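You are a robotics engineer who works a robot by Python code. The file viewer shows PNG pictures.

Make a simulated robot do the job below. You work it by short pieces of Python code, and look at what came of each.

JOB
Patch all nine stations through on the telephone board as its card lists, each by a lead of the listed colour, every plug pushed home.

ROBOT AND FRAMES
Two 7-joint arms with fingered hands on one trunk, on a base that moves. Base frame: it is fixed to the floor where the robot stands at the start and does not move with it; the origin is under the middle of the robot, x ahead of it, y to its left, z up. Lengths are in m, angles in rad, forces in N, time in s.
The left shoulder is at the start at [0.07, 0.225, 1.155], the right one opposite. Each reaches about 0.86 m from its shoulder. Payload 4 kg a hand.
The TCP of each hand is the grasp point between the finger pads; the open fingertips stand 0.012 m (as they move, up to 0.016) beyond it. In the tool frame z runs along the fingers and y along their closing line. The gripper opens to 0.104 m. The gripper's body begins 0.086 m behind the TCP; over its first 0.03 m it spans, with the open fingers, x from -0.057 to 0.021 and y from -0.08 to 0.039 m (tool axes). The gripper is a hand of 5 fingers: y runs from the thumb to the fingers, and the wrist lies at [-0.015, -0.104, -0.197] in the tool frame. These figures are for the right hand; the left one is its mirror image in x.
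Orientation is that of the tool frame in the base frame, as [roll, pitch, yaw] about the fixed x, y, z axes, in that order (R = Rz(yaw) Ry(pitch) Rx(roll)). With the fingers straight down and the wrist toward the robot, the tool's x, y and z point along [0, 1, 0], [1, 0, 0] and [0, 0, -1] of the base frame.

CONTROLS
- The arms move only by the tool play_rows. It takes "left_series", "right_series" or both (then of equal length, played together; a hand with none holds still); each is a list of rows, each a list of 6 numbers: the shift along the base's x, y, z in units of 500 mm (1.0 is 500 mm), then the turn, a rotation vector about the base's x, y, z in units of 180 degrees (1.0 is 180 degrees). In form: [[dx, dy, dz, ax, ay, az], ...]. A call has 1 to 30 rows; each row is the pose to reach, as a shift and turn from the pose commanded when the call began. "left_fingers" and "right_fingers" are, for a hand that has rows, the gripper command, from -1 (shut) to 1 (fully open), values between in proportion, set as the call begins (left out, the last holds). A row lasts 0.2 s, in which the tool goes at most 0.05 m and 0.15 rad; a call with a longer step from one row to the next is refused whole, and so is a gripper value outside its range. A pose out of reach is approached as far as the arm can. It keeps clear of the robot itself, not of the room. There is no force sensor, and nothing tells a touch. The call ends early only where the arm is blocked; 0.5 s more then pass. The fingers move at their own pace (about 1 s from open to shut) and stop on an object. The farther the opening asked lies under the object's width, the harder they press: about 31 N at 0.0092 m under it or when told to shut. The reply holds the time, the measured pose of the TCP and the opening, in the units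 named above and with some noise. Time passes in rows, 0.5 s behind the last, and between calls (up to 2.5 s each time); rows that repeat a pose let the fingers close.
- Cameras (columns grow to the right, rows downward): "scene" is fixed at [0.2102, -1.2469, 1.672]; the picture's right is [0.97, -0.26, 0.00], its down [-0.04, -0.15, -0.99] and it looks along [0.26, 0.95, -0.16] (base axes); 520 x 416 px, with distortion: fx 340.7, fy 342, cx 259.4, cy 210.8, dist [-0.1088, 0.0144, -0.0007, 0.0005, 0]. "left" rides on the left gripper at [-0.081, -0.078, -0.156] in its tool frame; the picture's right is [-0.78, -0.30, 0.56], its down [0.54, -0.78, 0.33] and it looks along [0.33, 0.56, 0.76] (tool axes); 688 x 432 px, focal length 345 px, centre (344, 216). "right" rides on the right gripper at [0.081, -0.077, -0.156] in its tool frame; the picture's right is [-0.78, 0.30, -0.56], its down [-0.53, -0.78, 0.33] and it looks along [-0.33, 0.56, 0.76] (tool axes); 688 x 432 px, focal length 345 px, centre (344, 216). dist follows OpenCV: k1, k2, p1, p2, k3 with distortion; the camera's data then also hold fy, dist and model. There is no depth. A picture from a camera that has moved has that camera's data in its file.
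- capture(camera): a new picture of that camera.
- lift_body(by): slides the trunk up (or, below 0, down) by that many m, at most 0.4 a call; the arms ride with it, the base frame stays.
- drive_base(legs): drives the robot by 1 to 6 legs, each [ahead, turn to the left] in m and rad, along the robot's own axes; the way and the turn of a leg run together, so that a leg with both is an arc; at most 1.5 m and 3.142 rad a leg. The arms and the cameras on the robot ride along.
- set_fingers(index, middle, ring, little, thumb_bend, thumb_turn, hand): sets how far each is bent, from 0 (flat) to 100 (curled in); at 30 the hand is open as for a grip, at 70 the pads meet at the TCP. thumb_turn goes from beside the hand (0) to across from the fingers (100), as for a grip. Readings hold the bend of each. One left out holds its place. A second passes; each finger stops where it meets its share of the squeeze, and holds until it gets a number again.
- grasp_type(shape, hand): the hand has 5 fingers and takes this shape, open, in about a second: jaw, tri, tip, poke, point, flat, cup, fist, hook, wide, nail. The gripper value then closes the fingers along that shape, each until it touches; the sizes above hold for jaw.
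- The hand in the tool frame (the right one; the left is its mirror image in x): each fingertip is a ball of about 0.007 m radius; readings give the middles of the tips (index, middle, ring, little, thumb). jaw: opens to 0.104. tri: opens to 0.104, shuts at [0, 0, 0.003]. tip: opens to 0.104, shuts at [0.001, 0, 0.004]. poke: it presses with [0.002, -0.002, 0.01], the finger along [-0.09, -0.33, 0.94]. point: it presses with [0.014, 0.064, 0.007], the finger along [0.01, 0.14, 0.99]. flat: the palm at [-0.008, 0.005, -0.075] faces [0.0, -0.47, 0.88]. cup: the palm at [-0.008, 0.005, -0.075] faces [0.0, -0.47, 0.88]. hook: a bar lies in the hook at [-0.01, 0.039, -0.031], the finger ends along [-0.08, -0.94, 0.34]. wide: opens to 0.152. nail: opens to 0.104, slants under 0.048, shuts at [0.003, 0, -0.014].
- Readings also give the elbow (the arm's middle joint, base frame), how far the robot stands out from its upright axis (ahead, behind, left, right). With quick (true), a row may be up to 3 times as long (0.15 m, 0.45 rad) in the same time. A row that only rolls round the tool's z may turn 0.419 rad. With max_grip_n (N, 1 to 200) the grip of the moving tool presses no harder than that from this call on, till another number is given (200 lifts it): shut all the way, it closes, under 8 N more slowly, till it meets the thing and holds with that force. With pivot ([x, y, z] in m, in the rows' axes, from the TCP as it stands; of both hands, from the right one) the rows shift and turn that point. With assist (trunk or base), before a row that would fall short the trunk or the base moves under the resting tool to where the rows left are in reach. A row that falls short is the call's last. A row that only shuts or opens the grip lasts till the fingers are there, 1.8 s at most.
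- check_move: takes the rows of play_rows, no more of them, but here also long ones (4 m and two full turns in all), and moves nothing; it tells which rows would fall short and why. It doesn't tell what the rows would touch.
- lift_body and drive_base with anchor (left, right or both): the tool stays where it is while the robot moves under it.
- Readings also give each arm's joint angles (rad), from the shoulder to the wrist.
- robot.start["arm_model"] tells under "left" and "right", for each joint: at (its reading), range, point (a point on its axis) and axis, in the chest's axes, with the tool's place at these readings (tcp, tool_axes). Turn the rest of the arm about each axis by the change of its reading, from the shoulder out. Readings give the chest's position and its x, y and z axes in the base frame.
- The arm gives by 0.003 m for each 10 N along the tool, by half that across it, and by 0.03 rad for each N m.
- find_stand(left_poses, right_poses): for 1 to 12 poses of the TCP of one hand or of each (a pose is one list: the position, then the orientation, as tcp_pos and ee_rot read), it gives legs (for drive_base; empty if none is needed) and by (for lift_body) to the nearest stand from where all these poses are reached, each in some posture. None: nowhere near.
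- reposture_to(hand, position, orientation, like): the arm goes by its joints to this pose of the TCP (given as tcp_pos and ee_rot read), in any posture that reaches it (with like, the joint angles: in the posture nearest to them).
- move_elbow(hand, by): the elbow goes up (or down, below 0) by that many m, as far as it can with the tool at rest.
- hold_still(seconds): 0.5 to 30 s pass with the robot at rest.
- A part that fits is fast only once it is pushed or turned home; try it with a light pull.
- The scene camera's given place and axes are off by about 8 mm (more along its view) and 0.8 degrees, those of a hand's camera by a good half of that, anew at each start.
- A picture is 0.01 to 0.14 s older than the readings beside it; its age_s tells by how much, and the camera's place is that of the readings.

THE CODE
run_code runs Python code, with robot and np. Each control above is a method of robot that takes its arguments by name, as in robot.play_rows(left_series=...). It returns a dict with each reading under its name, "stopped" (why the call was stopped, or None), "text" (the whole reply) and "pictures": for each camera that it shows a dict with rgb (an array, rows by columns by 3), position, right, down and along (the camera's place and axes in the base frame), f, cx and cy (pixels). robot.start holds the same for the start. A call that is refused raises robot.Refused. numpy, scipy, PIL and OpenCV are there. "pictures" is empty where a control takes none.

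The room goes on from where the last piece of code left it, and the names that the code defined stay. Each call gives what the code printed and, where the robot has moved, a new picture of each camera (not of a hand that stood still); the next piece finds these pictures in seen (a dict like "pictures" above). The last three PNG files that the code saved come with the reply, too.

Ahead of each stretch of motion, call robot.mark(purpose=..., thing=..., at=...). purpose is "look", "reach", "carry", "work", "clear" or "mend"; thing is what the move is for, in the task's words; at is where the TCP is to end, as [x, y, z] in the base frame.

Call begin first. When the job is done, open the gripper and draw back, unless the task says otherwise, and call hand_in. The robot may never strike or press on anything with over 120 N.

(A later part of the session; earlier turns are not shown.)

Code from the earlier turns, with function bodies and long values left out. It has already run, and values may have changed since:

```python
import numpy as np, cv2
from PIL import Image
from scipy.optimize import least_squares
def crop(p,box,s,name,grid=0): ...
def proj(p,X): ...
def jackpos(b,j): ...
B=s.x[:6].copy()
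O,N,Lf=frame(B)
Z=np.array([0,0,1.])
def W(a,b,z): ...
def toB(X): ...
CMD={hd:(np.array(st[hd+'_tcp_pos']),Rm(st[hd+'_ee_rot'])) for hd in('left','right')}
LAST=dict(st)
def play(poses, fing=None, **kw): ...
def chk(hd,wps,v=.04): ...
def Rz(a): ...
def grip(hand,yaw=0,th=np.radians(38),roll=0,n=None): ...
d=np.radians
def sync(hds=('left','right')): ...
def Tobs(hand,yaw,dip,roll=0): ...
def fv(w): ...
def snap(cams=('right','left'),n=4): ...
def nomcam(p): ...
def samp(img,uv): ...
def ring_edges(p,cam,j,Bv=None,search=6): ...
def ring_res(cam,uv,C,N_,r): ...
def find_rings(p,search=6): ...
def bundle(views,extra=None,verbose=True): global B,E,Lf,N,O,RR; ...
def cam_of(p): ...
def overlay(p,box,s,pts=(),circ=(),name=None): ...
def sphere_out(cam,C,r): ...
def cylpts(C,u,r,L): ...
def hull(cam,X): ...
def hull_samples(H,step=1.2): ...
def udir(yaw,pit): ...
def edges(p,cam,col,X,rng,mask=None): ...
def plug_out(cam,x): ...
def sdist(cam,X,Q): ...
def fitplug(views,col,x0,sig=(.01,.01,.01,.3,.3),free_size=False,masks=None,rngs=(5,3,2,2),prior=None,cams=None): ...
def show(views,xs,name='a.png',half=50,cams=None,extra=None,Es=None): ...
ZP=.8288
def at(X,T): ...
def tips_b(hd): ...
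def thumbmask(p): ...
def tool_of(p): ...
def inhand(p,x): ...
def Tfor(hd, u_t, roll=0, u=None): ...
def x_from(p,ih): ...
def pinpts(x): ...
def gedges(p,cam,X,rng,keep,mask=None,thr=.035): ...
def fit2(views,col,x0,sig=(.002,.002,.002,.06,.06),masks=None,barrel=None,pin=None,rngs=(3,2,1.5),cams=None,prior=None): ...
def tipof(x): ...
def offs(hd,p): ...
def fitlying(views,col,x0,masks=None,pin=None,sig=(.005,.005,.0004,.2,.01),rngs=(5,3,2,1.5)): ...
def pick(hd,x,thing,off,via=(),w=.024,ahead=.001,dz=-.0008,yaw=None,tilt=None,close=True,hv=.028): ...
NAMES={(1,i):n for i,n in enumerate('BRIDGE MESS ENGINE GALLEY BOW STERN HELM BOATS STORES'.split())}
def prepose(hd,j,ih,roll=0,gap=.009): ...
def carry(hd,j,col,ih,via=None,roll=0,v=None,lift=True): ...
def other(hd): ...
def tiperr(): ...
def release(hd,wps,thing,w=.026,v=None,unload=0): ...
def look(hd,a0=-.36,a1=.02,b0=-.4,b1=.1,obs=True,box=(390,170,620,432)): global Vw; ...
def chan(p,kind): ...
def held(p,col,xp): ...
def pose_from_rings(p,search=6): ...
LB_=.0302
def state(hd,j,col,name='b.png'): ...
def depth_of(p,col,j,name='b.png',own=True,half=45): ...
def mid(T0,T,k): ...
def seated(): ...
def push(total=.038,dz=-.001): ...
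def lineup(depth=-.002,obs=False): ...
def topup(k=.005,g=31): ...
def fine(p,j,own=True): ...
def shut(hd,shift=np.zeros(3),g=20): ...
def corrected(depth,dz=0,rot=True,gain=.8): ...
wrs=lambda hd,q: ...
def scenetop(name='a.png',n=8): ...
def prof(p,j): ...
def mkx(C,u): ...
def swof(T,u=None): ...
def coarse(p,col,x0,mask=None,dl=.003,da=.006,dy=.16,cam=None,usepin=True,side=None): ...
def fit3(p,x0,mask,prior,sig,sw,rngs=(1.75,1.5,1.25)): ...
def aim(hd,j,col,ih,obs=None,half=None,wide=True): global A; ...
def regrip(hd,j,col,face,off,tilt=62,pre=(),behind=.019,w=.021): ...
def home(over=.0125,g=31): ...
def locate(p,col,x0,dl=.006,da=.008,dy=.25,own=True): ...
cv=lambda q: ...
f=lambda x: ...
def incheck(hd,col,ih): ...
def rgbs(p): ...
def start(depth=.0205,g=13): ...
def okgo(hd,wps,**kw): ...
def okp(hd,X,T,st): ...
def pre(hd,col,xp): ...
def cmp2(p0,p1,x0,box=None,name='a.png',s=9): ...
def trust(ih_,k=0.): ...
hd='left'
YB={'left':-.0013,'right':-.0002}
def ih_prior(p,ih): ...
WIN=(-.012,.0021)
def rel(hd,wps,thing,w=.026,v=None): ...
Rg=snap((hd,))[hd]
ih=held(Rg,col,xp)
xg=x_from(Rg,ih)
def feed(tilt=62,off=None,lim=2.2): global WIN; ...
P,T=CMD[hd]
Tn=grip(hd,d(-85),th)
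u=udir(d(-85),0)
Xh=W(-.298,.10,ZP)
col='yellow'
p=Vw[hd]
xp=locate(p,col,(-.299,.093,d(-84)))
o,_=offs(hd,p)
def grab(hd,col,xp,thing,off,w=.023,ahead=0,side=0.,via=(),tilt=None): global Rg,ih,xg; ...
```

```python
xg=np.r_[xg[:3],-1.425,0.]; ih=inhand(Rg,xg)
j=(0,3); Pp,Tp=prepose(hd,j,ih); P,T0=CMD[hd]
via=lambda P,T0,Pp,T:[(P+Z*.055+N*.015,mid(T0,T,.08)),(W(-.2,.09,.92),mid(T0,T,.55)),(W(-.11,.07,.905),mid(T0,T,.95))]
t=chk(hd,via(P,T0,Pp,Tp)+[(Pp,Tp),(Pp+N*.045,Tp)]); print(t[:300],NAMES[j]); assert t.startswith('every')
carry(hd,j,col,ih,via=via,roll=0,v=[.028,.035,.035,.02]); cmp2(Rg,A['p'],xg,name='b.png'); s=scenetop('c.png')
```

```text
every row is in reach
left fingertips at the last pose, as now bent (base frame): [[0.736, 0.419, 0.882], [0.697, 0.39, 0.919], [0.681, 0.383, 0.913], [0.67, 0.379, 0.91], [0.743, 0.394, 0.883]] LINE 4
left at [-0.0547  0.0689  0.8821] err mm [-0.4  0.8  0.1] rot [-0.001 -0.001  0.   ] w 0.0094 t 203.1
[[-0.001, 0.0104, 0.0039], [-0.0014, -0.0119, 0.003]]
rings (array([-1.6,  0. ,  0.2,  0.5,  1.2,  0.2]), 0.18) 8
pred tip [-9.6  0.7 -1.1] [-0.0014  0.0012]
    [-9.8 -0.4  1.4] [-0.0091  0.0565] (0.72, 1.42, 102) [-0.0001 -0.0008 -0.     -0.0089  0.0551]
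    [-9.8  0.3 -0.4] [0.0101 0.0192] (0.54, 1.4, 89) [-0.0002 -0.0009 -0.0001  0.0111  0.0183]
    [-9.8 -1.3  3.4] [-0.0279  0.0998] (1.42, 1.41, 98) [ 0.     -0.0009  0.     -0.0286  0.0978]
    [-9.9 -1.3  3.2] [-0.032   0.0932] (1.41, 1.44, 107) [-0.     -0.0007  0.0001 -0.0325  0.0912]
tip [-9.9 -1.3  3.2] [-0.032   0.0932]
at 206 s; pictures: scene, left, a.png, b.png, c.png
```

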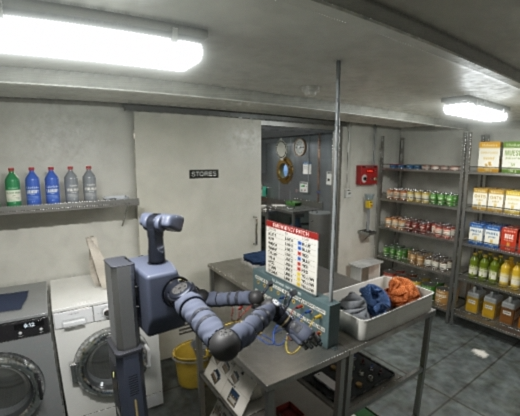

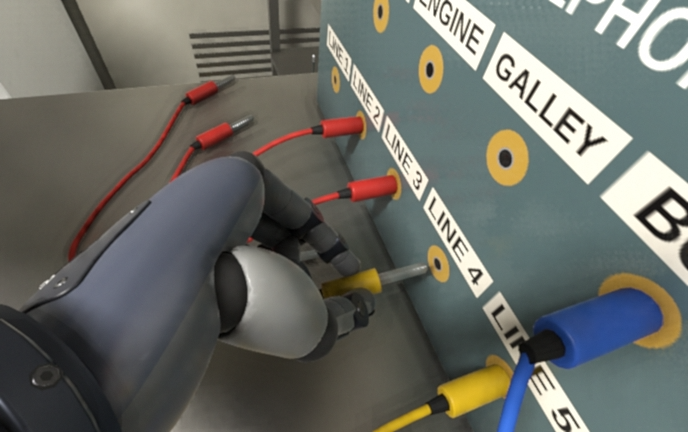

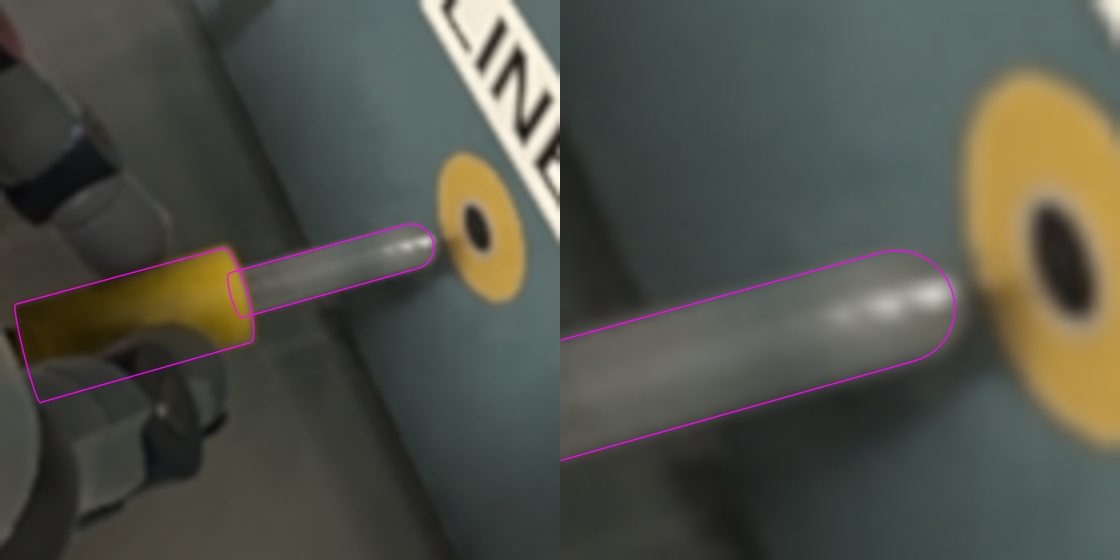

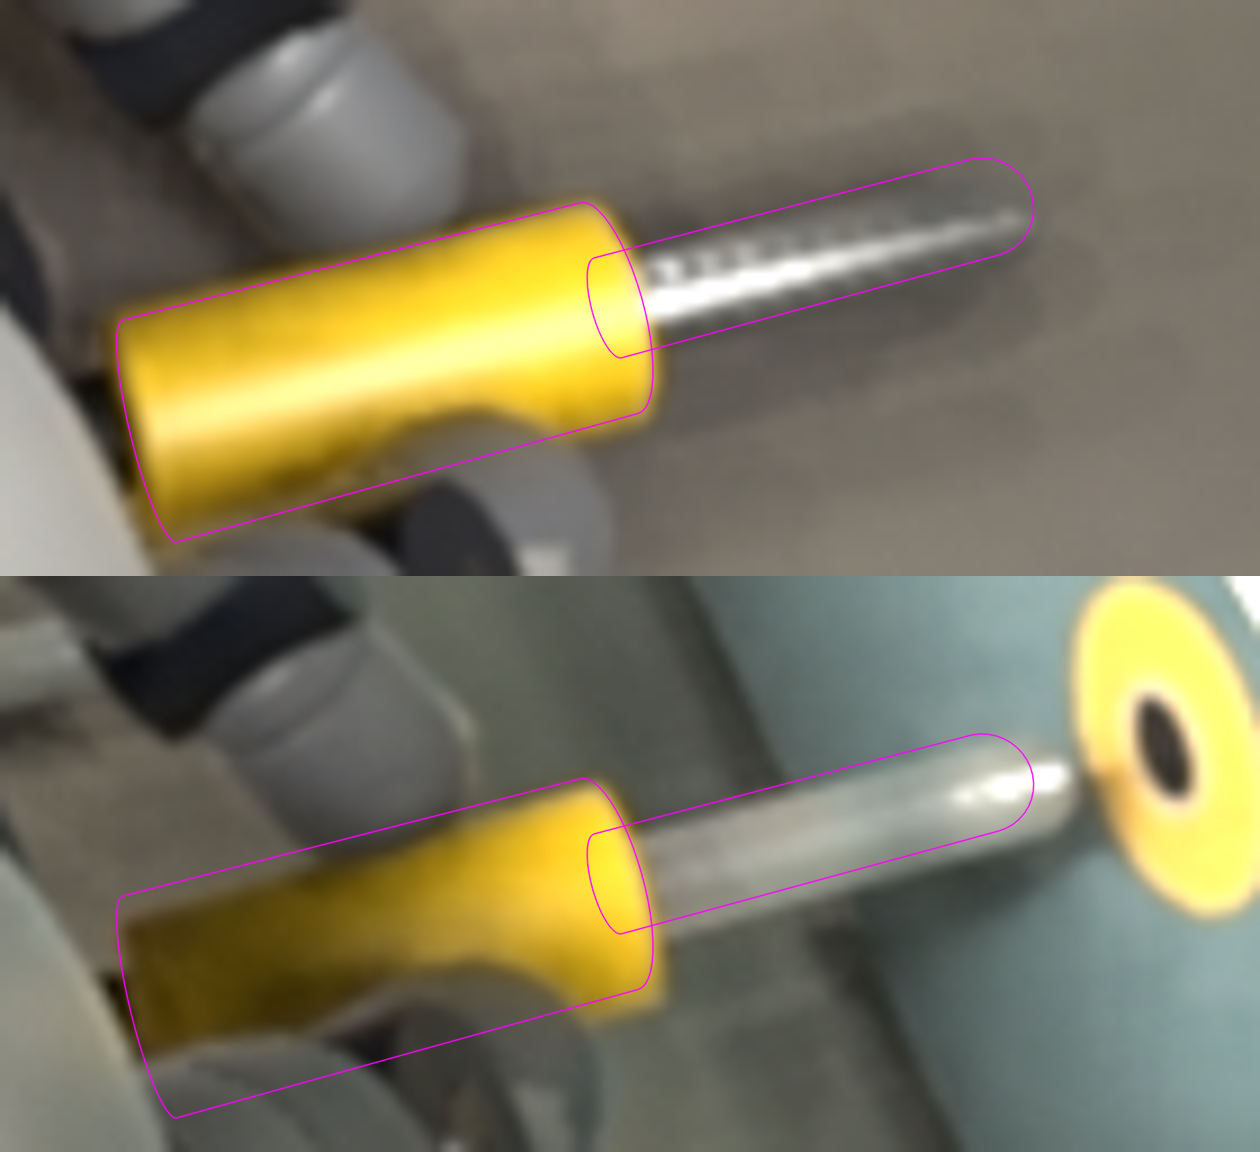

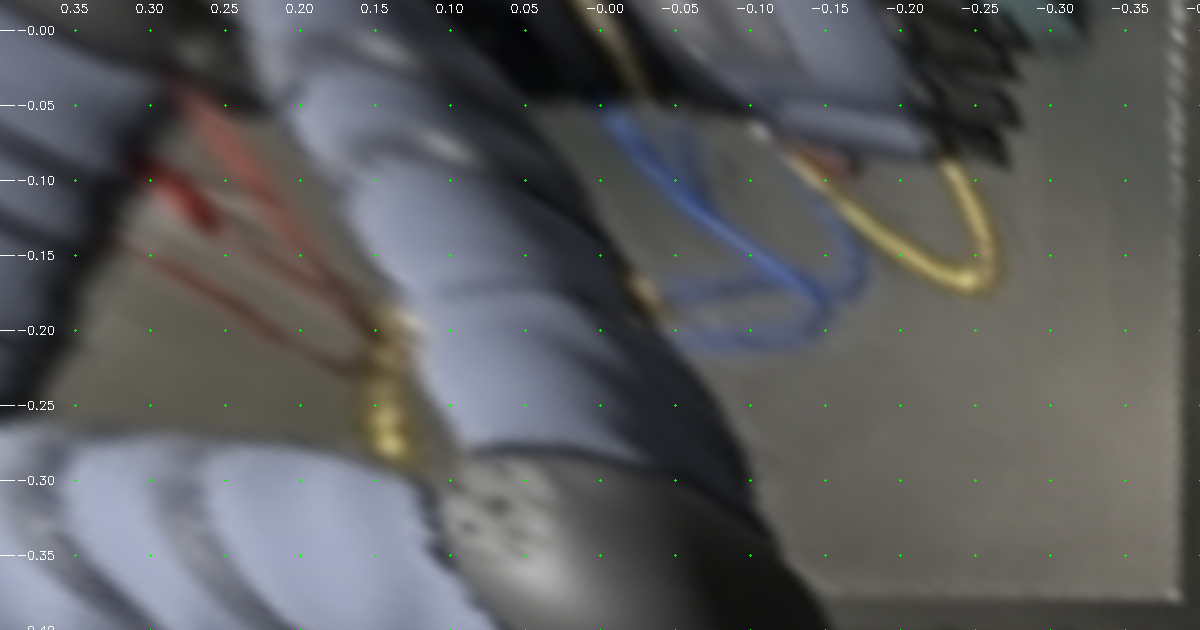

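```python
YB['left']=-.0022; feed(62,-Lf*.0008+Z*.0012-N*.0005)
```

```text
left at [-0.0465  0.069   0.8822] err mm [-0.   1.  -0.6] rot [-0.005  0.     0.   ] w 0.0093 t 207.0
rings (array([-1.7,  0.2,  0.7,  0.4,  1.8, -0.3]), 0.2) 8
pred tip [-1.8 -0.3 -0.9] [-0.0014  0.009 ]
    [-1.8 -0.3  0. ] [0.016  0.0333] (0.93, 1.46, 97) [ 0.     -0.0007 -0.0002  0.0174  0.0243]
    [-1.7 -1.2  2.2] [-0.0022  0.0774] (1.13, 1.46, 102) [ 0.0002 -0.0008  0.     -0.001   0.0683]
    [-1.7 -1.2  2.2] [-0.0028  0.0769] (1.12, 1.46, 97) [ 0.0003 -0.0007 -0.     -0.0017  0.0679]
tip [-1.7 -1.2  2.2] [-0.0022  0.0774]
not centred
at 207 s; pictures: scene, left, a.png
```

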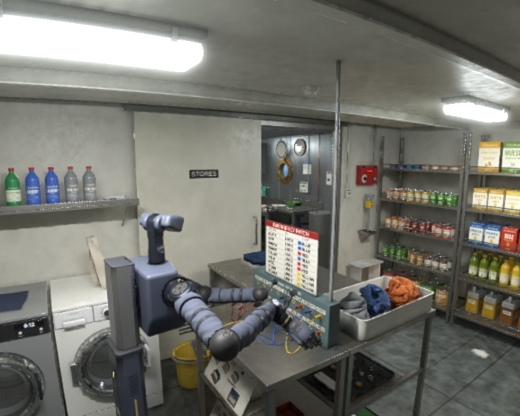

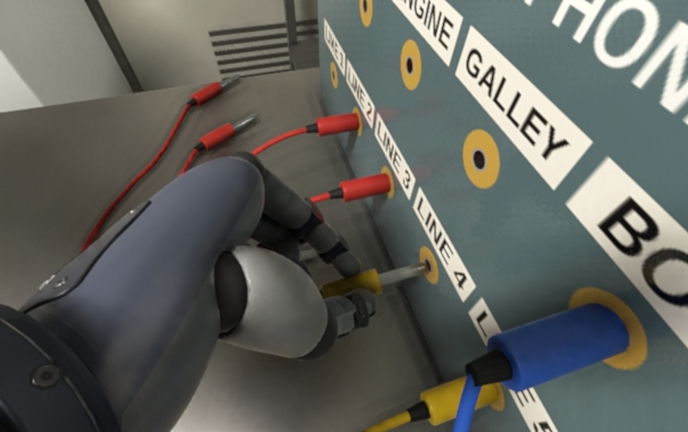

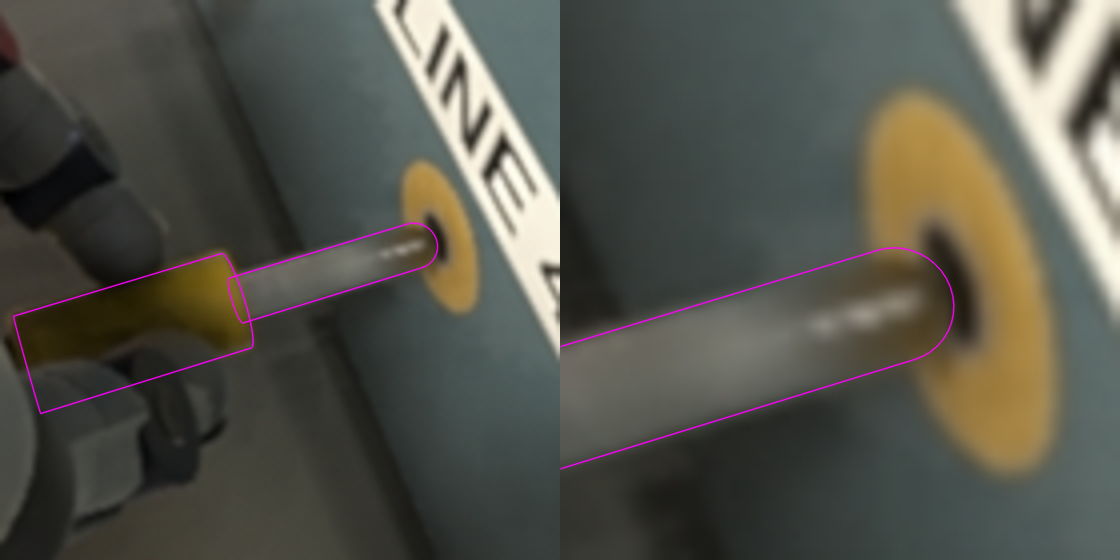

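```python
cmp2(Rg,A['p'],xg,name='b.png'); print(A['p']['tips'][[0,4]])
show([A['p']]*2,[A['cands'][0]],'a.png',half=[55,55]); show([A['p']],[A['cands'][1]],'c.png',half=[55])
```

```text
[[-0.0007  0.0103  0.0046]
 [-0.0014 -0.0119  0.003 ]]
at 207 s; pictures: b.png, a.png, c.png
```

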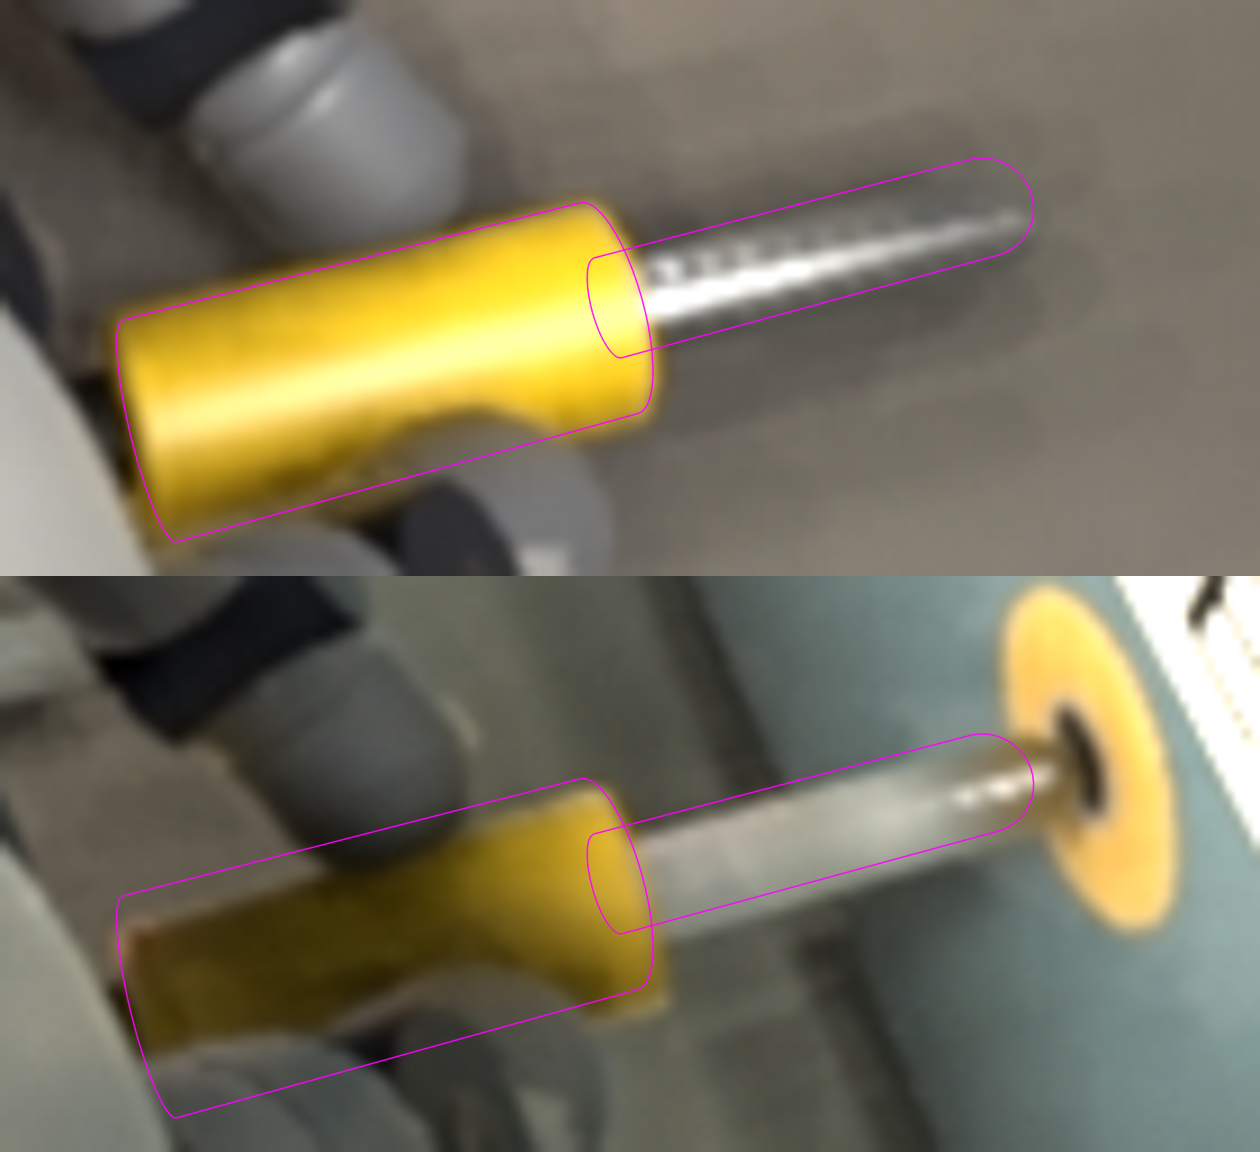

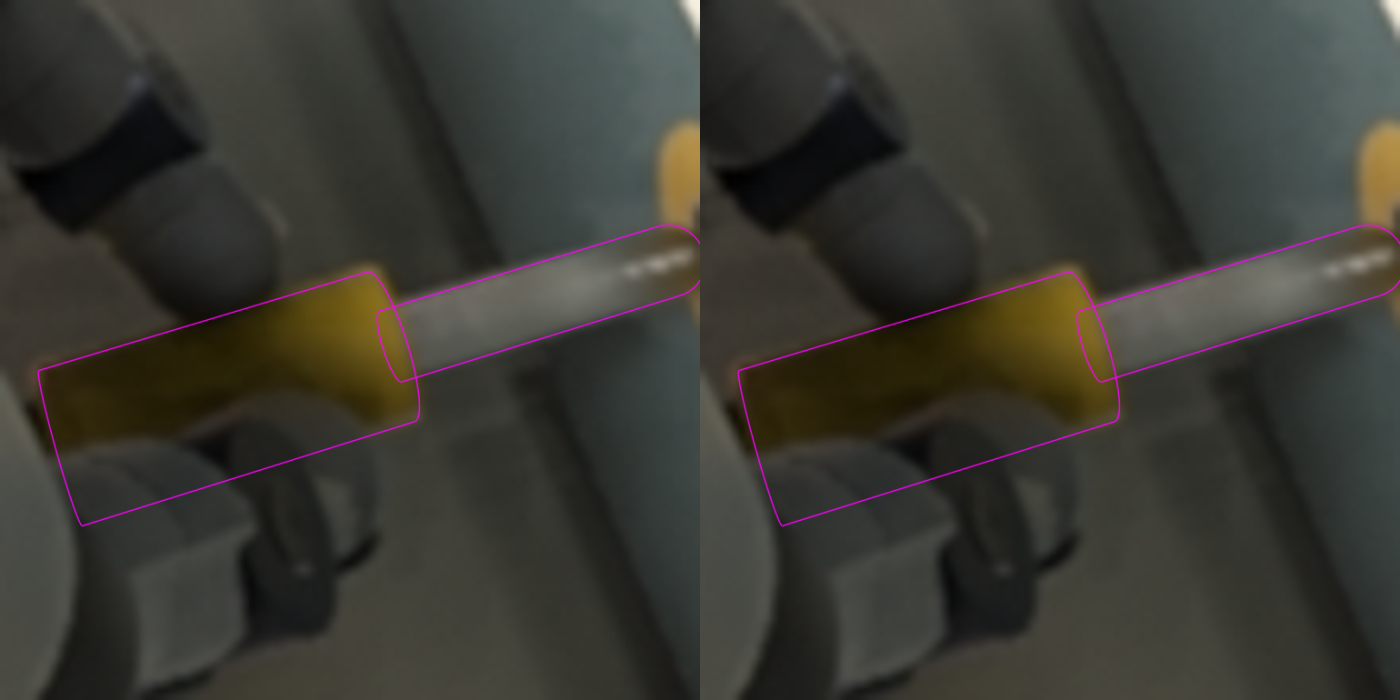

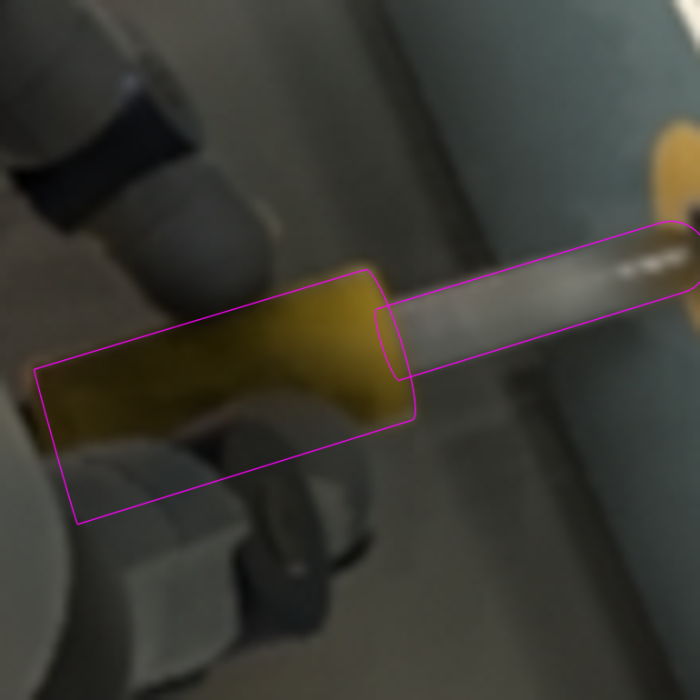

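```python
A['x']=(A['cands'][0]+A['cands'][1])/2; print(tiperr())
def feed2(tilt,off):
    global WIN
    WIN=(-.021,-.006); fc=start()/1e3
    if not -.018<fc<-.009: print('not half in'); return False
    h_=A['hd']; P,T=CMD[h_]; regrip(h_,A['j'],A['col'],fc,off,pre=[(P-N*.002,T)],tilt=tilt); WIN=(-.012,.0021); return True
feed2(62,-Lf*.0003+Z*.0006-N*.0005)
```

```text
[-1.7525 -0.7275  1.1308]
left at [-0.0263  0.0678  0.8869] err mm [-2.1 -1.1  2.7] rot [-0.006 -0.002  0.   ] w 0.0089 t 208.7
[[-0.0015, 0.0069, 0.0024], [-0.0004, -0.0094, 0.0023]]
rings 3 0.21 tips [[-25.4, 9.7, 5.4], [-26.5, -6.6, 5.0]] cmd-true [ 3.9  0.2 -3.6] face [-20.2    0.63]
not half in
at 209 s; pictures: scene, left, b.png
```

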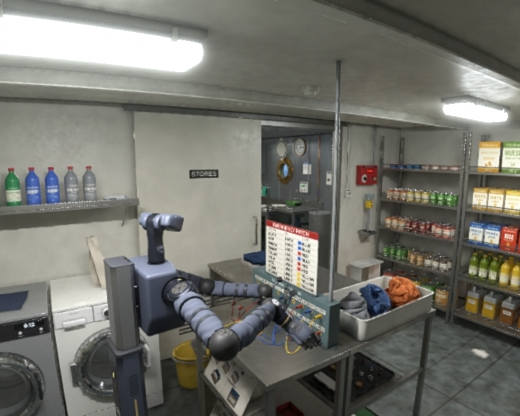

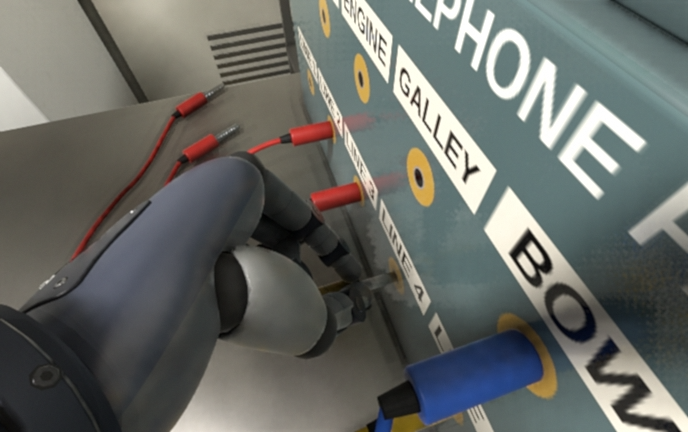

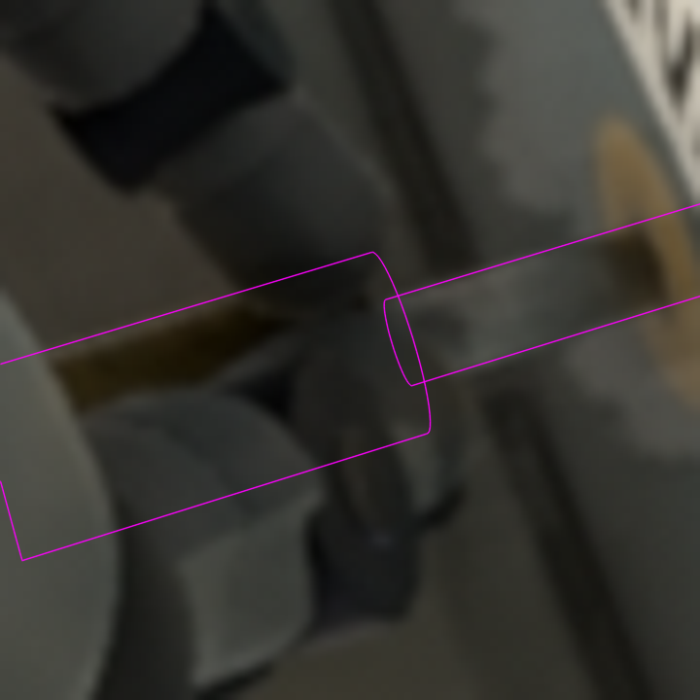

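```python
p=snap((hd,),n=10)[hd]; print(pose_from_rings(p)); P,T=tool_of(p); J=jackpos(B,j); print([((toB(P+T@t)-toB(J))*1e3).round(1).tolist() for t in p['tips'][[0,4]]],p['tips'][[0,4]].tolist(),LAST['left_bend'])
q=dict(p); q['rgb']=np.clip((np.asarray(p['rgb'],float)/140)**.7*255,0,255)
c_=cam_of(p); box=(305,245,425,325)
crop(q,box,12,'a.png')
Jb=toB(J)
overlay(q,box,12,pts=[W(a,Jb[1],Jb[2]) for a in np.arange(0,-.061,-.01)],circ=list(plug_out(c_,np.array([-.04,Jb[1],Jb[2],0,0])))+[sphere_out(c_,P+T@t,.007) for t in p['tips'][[0,4]]],name='b.png');
crop(snap(('scene',),n=10)['scene'],(230,270,310,330),14,'c.png')
```

```text
({(0, 1): 10, (1, 2): 24, (1, 3): 24, (1, 4): 16}, array([-1.9, -0.1,  0.6,  0.2,  0.7,  0.4]), 0.24)
[[-25.2, 9.7, 5.5], [-26.3, -6.6, 5.0]] [[-0.0015, 0.0069, 0.0024], [-0.0004, -0.0094, 0.0023]] [70.0, 100.0, 100.0, 100.0, 67.0, 100.0]
Traceback (most recent call last):
  File "code136", line 6, in <module>
    overlay(q,box,12,pts=[W(a,Jb[1],Jb[2]) for a in np.arange(0,-.061,-.01)],circ=list(plug_out(c_,np.array([-.04,Jb[1],Jb[2],0,0])))+[sphere_out(c_,P+T@t,.007) for t in p['tips'][[0,4]]],name='b.png');
    ~~~~~~~^^^^^^^^^^^^^^^^^^^^^^^^^^^^^^^^^^^^^^^^^^^^^^^^^^^^^^^^^^^^^^^^^^^^^^^^^^^^^^^^^^^^^^^^^^^^^^^^^^^^^^^^^^^^^^^^^^^^^^^^^^^^^^^^^^^^^^^^^^^^^^^^^^^^^^^^^^^^^^^^^^^^^^^^^^^^^^^^^^^^^^^^^^^^^^
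  File "code20", line 33, in overlay
    for uv in pts: cv2.circle(im,tuple(int(round(x)) for x in tf(uv)),2,(0,255,0),-1)
                                                              ~~^^^^
  File "code20", line 32, in <lambda>
    tf=lambda uv:((np.array(uv)-box[:2]+.5)*s-.5)
                   ~~~~~~~~~~~~^~~~~~~~
ValueError: operands could not be broadcast together with shapes (3,) (2,)
at 210 s; pictures: a.png
```

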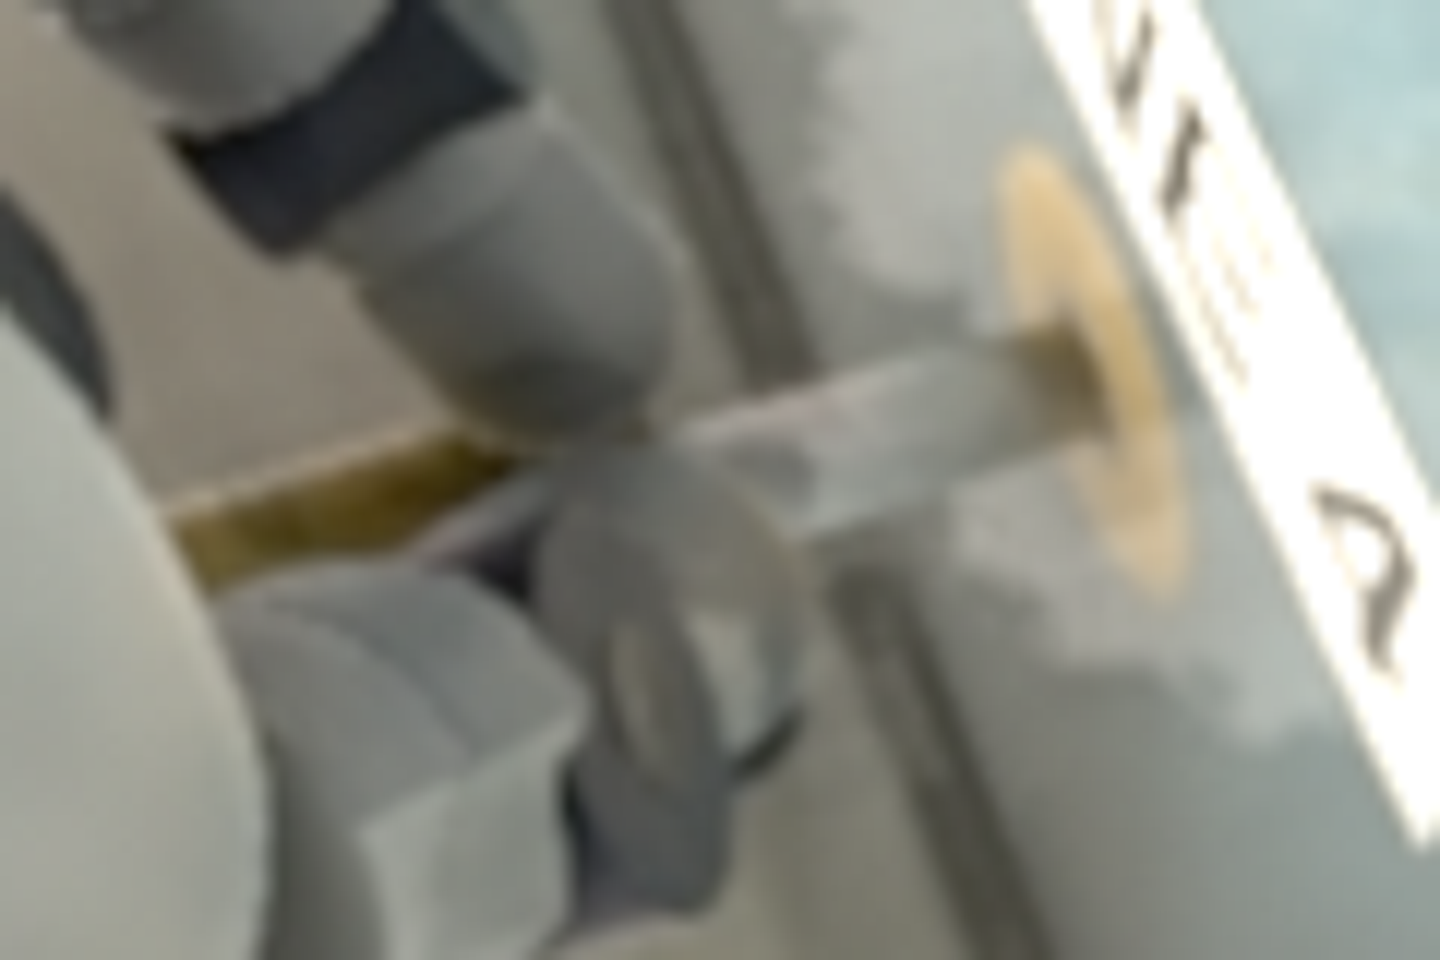

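```python
def xj(J,face,yaw,pit):
    u=udir(yaw,pit); return np.r_[toB(J+u*(face-LB_/2)),yaw,pit]
ims=[]
for face,yaw,pit in((-.026,0,0),(-.026,0,.08),(-.026,0,.16),(-.026,.04,.08)):
    ims.append(overlay(q,box,7,pts=proj(c_,[J+udir(yaw,pit)*a for a in np.arange(0,-.061,-.01)]),circ=list(plug_out(c_,xj(J,face,yaw,pit)))+[sphere_out(c_,P+T@t,.007) for t in p['tips'][[0,4]]]))
Image.fromarray(np.vstack([np.hstack(ims[:2]),np.hstack(ims[2:])])).save('b.png')
crop(snap(('scene',),n=10)['scene'],(230,270,310,330),14,'c.png')
```

```text
at 210 s; pictures: b.png, c.png
```

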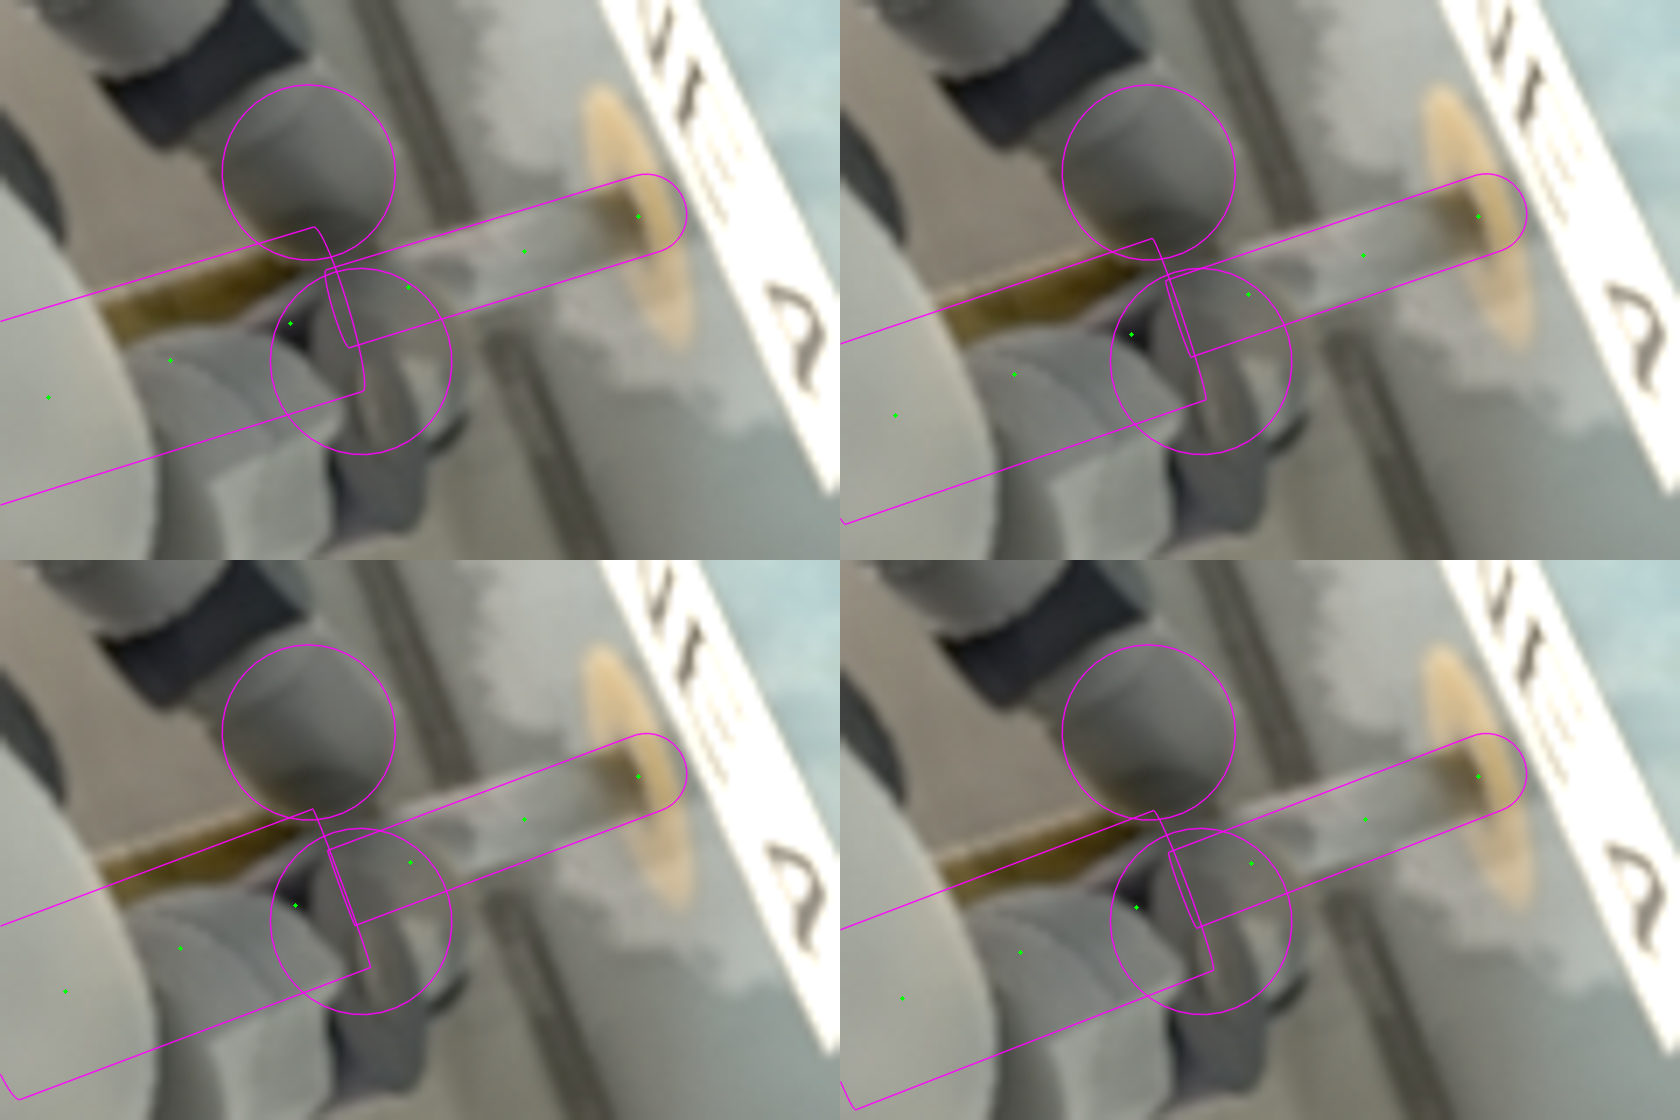

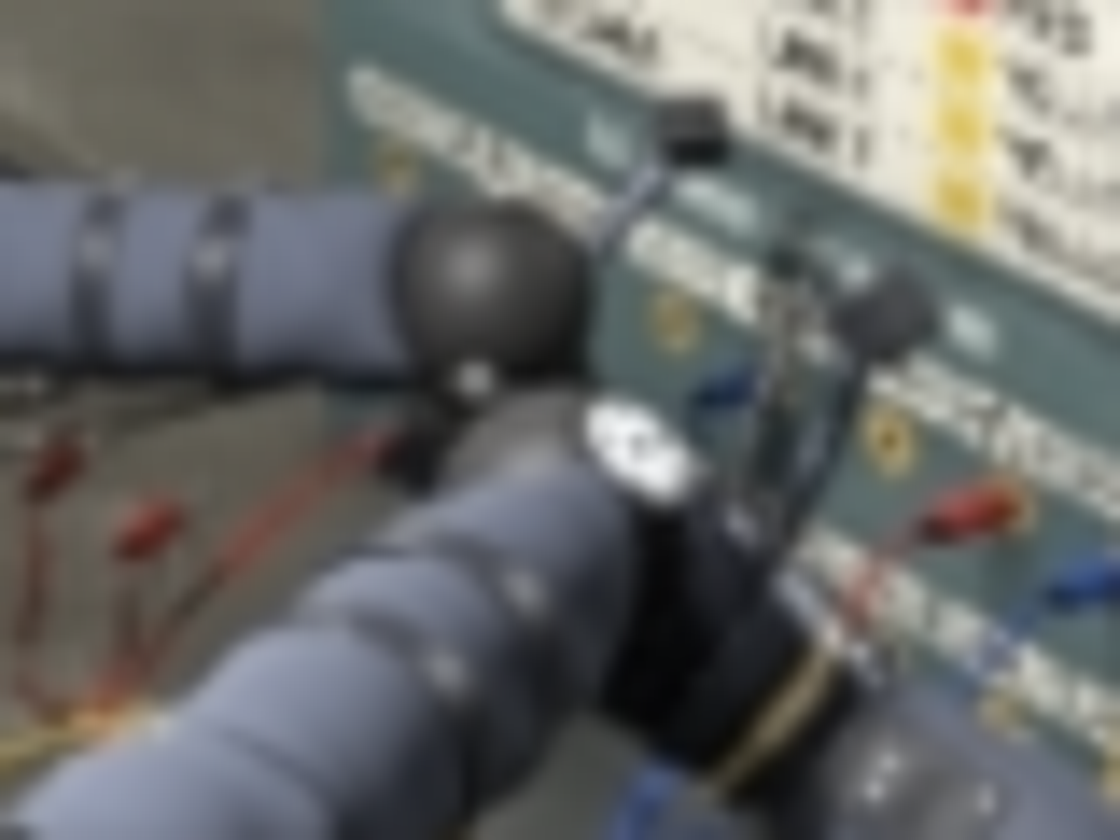

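```python
Pc,Tc=CMD[hd]; Tn=grip(hd,0,d(56)); offn=-N*.0012-Lf*.0003+Z*.0012
X=J-N*.0435-Z*.004+Lf*.0018-offn
robot.mark(purpose='mend',thing='the yellow plug in LINE 4',at=at(X,Tn)[0].tolist())
Pn=at(X,Tn)[0]
play({hd:[(Pc-N*.003+Z*.002,Tc),(Pc-N*.011+Z*.002,mid(Tc,Tn,.4)),(Pn+Z*.002,Tn),(Pn,Tn)]},{hd:fv(.023)})
p=snap((hd,),n=8)[hd]; print(pose_from_rings(p)); P,T=tool_of(p); print([((toB(P+T@t)-toB(J))*1e3).round(1).tolist() for t in p['tips'][[0,4]]])
q=dict(p); q['rgb']=np.clip((np.asarray(p['rgb'],float)/180)**.8*255,0,255); crop(q,(295,235,435,335),10,'a.png');
```

```text
Traceback (most recent call last):
  File "code138", line 5, in <module>
    play({hd:[(Pc-N*.003+Z*.002,Tc),(Pc-N*.011+Z*.002,mid(Tc,Tn,.4)),(Pn+Z*.002,Tn),(Pn,Tn)]},{hd:fv(.023)})
    ~~~~^^^^^^^^^^^^^^^^^^^^^^^^^^^^^^^^^^^^^^^^^^^^^^^^^^^^^^^^^^^^^^^^^^^^^^^^^^^^^^^^^^^^^^^^^^^^^^^^^^^^
  File "code10", line 29, in play
    r=upd(robot.play_rows(**a))
          ~~~~~~~~~~~~~~~^^^^^
Refused: row 3 steps farther than a row can; nothing moved
at 210 s; pictures: scene
```

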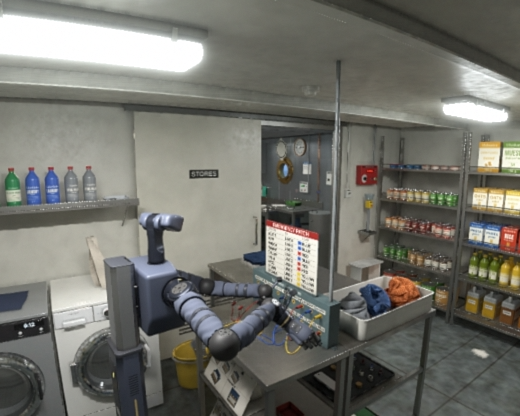

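```python
print(np.degrees(np.arccos(-Tc[2,2]))); Tn=grip(hd,0,d(47)); Pn=at(X,Tn)[0]
play({hd:[(Pc-N*.003+Z*.002,Tc),(Pc-N*.011+Z*.002,mid(Tc,Tn,.4)),(Pn+Z*.002,mid(Tc,Tn,.85)),(Pn,Tn)]},{hd:fv(.023)})
p=snap((hd,),n=8)[hd]; print(pose_from_rings(p)); P,T=tool_of(p); print([((toB(P+T@t)-toB(J))*1e3).round(1).tolist() for t in p['tips'][[0,4]]])
q=dict(p); q['rgb']=np.clip((np.asarray(p['rgb'],float)/180)**.8*255,0,255); crop(q,(295,235,435,335),10,'a.png');
```

```text
34.49370412375592
left at [-0.0452  0.0676  0.8777] err mm [-0.3 -0.8 -0.6] rot [-0.003 -0.001  0.002] w 0.0225 t 211.6
({(0, 0): 19, (0, 1): 15, (0, 2): 20, (0, 3): 22, (0, 4): 11, (1, 1): 14, (1, 2): 24, (1, 3): 24, (1, 4): 13}, array([-2.4, -0.9,  0.8,  0.1,  1.1,  1. ]), 0.17)
[[-42.6, 23.4, -5.1], [-43.9, -16.4, -4.5]]
at 212 s; pictures: scene, left, a.png
```

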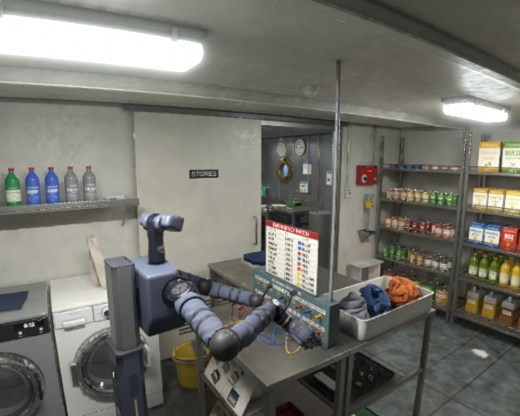

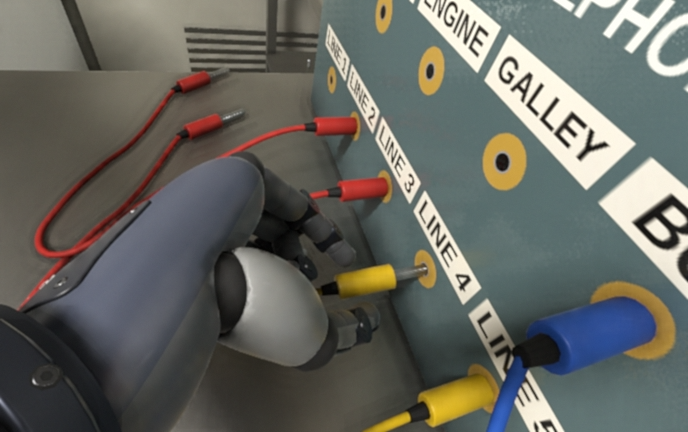

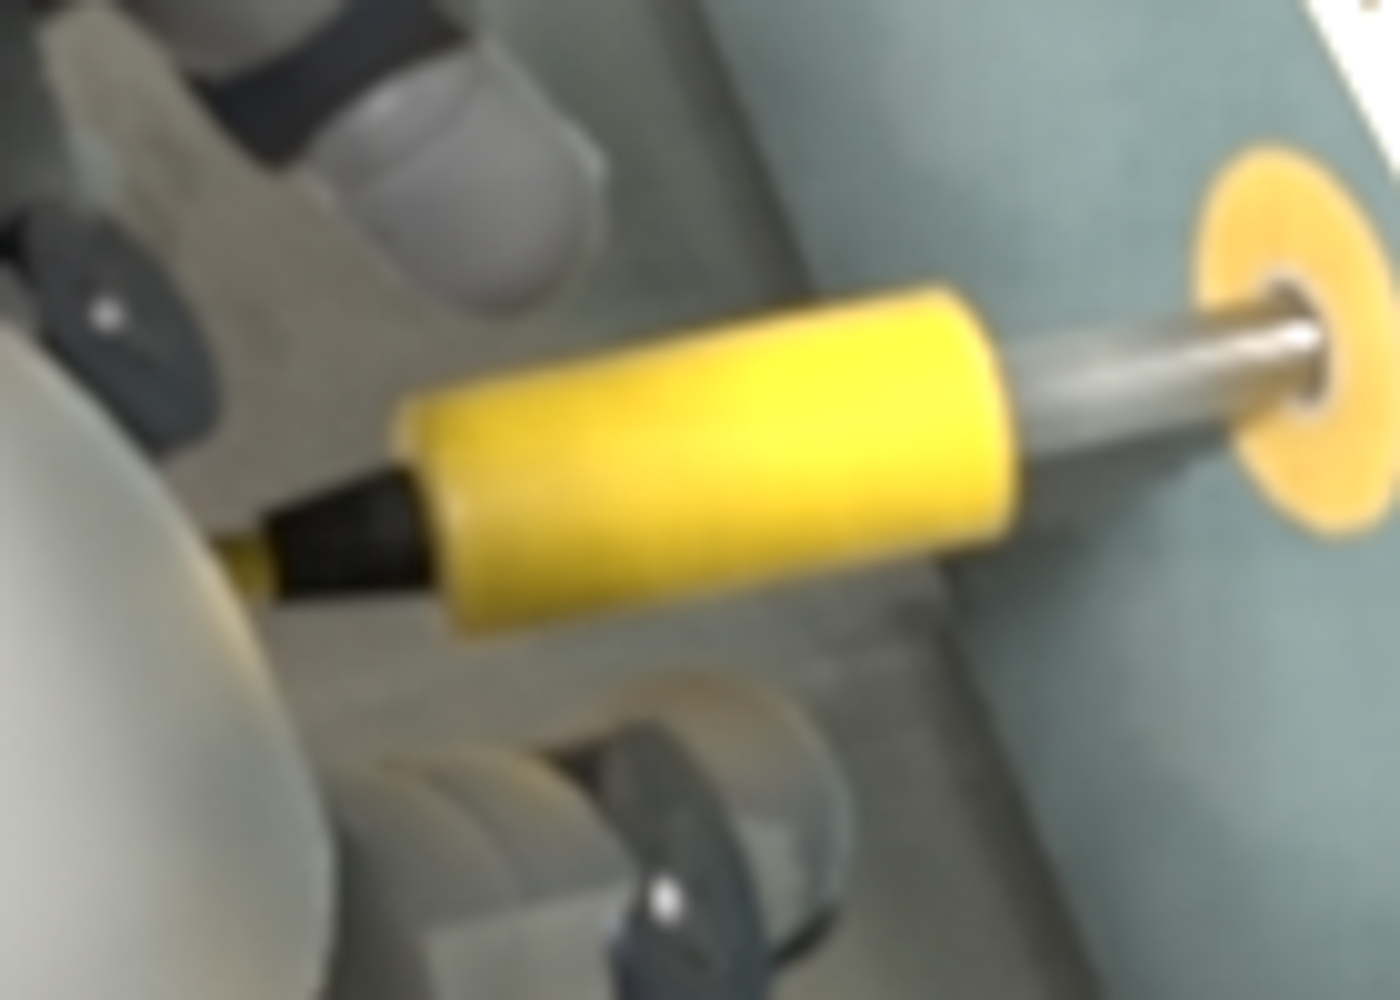

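```python
def fitj(p,j,v0=(-.024,0,.04),name='b.png',own=True):
    J=jackpos(B,j); cam=cam_of(p); m=thumbmask(p) if own else None; v=np.r_[v0,0.0069,0.0304]
    def mk_(v):
        u=udir(v[1],v[2]); return cylpts(J+u*(v[0]-v[4]/2),u,v[3],v[4])
    for rg in(3,2,1.5,1.5):
        Q,_=gedges(p,cam,mk_(v),rg,lambda q:True,m,thr=.08)
        s=least_squares(lambda v:np.r_[sdist(cam,mk_(v),Q)/.4,v[1]/.04,(v[2]-.03)/.08,(v[3]-.0069)/.0001,(v[4]-.0304)/.0004],v,x_scale=[1e-3,.02,.02,1e-4,1e-4],loss='cauchy'); v=s.x
    print('fitj',v.round(4),len(Q)); show([p],[xj(J,*v[:3])],name,half=[60]); return v
v=fitj(p,j); print(depth_of.__name__); WIN=(-.028,-.015); print(depth_of(p,col,j,None))
```

```text
fitj [-0.0205 -0.0581  0.1378  0.007   0.0321] 104
depth_of
(-24.0, 1.14)
at 212 s; pictures: b.png
```

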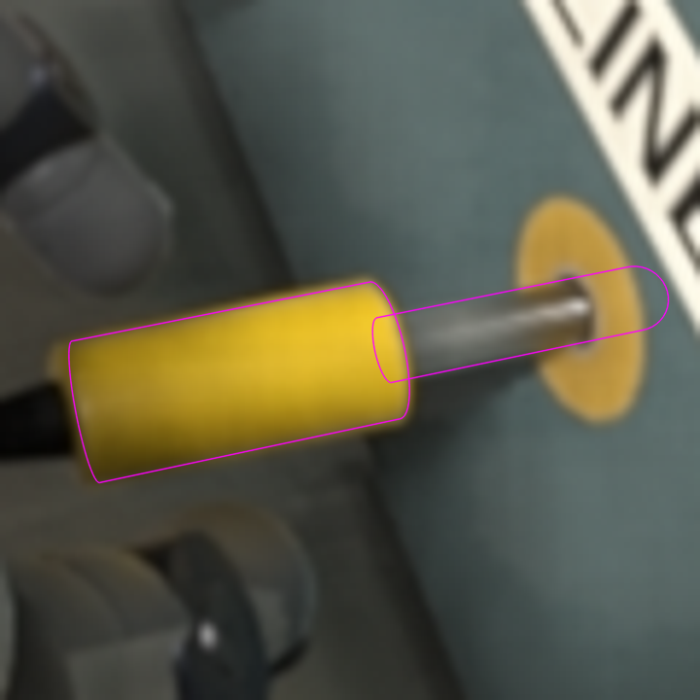

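```python
Pc,Tc=CMD[hd]; robot.mark(purpose='work',thing='push the yellow plug into LINE 4',at=(Pc+N*.012+Z*.003).tolist())
P1=Pc+N*.002+Z*.0005; P2=P1+Z*.0028-Lf*.0012+N*.002
r=play({hd:[(P1,Tc)]*3+[(P2,Tc),(P2+N*.0045,Tc),(P2+N*.009-Z*.0004,Tc)]},{hd:-1},max_grip_n=13); print(np.array(r[hd+'_fingertips'])[[0,4]].tolist())
WIN=(-.024,-.006); fc=seated()/1e3
```

```text
left at [-0.0336  0.0669  0.882 ] err mm [-1.8 -0.3  0.8] rot [-0.004  0.001  0.001] w 0.0098 t 213.7
[[-0.0019, 0.0112, 0.0046], [0.0007, -0.0123, 0.0031]]
rings 9 0.17 tips [[-29.9, 13.6, -0.2], [-32.8, -9.9, -1.0]] cmd-true [ 2.7 -1.  -1.5] face [-14.6    1.12]
at 214 s; pictures: scene, left, b.png
```

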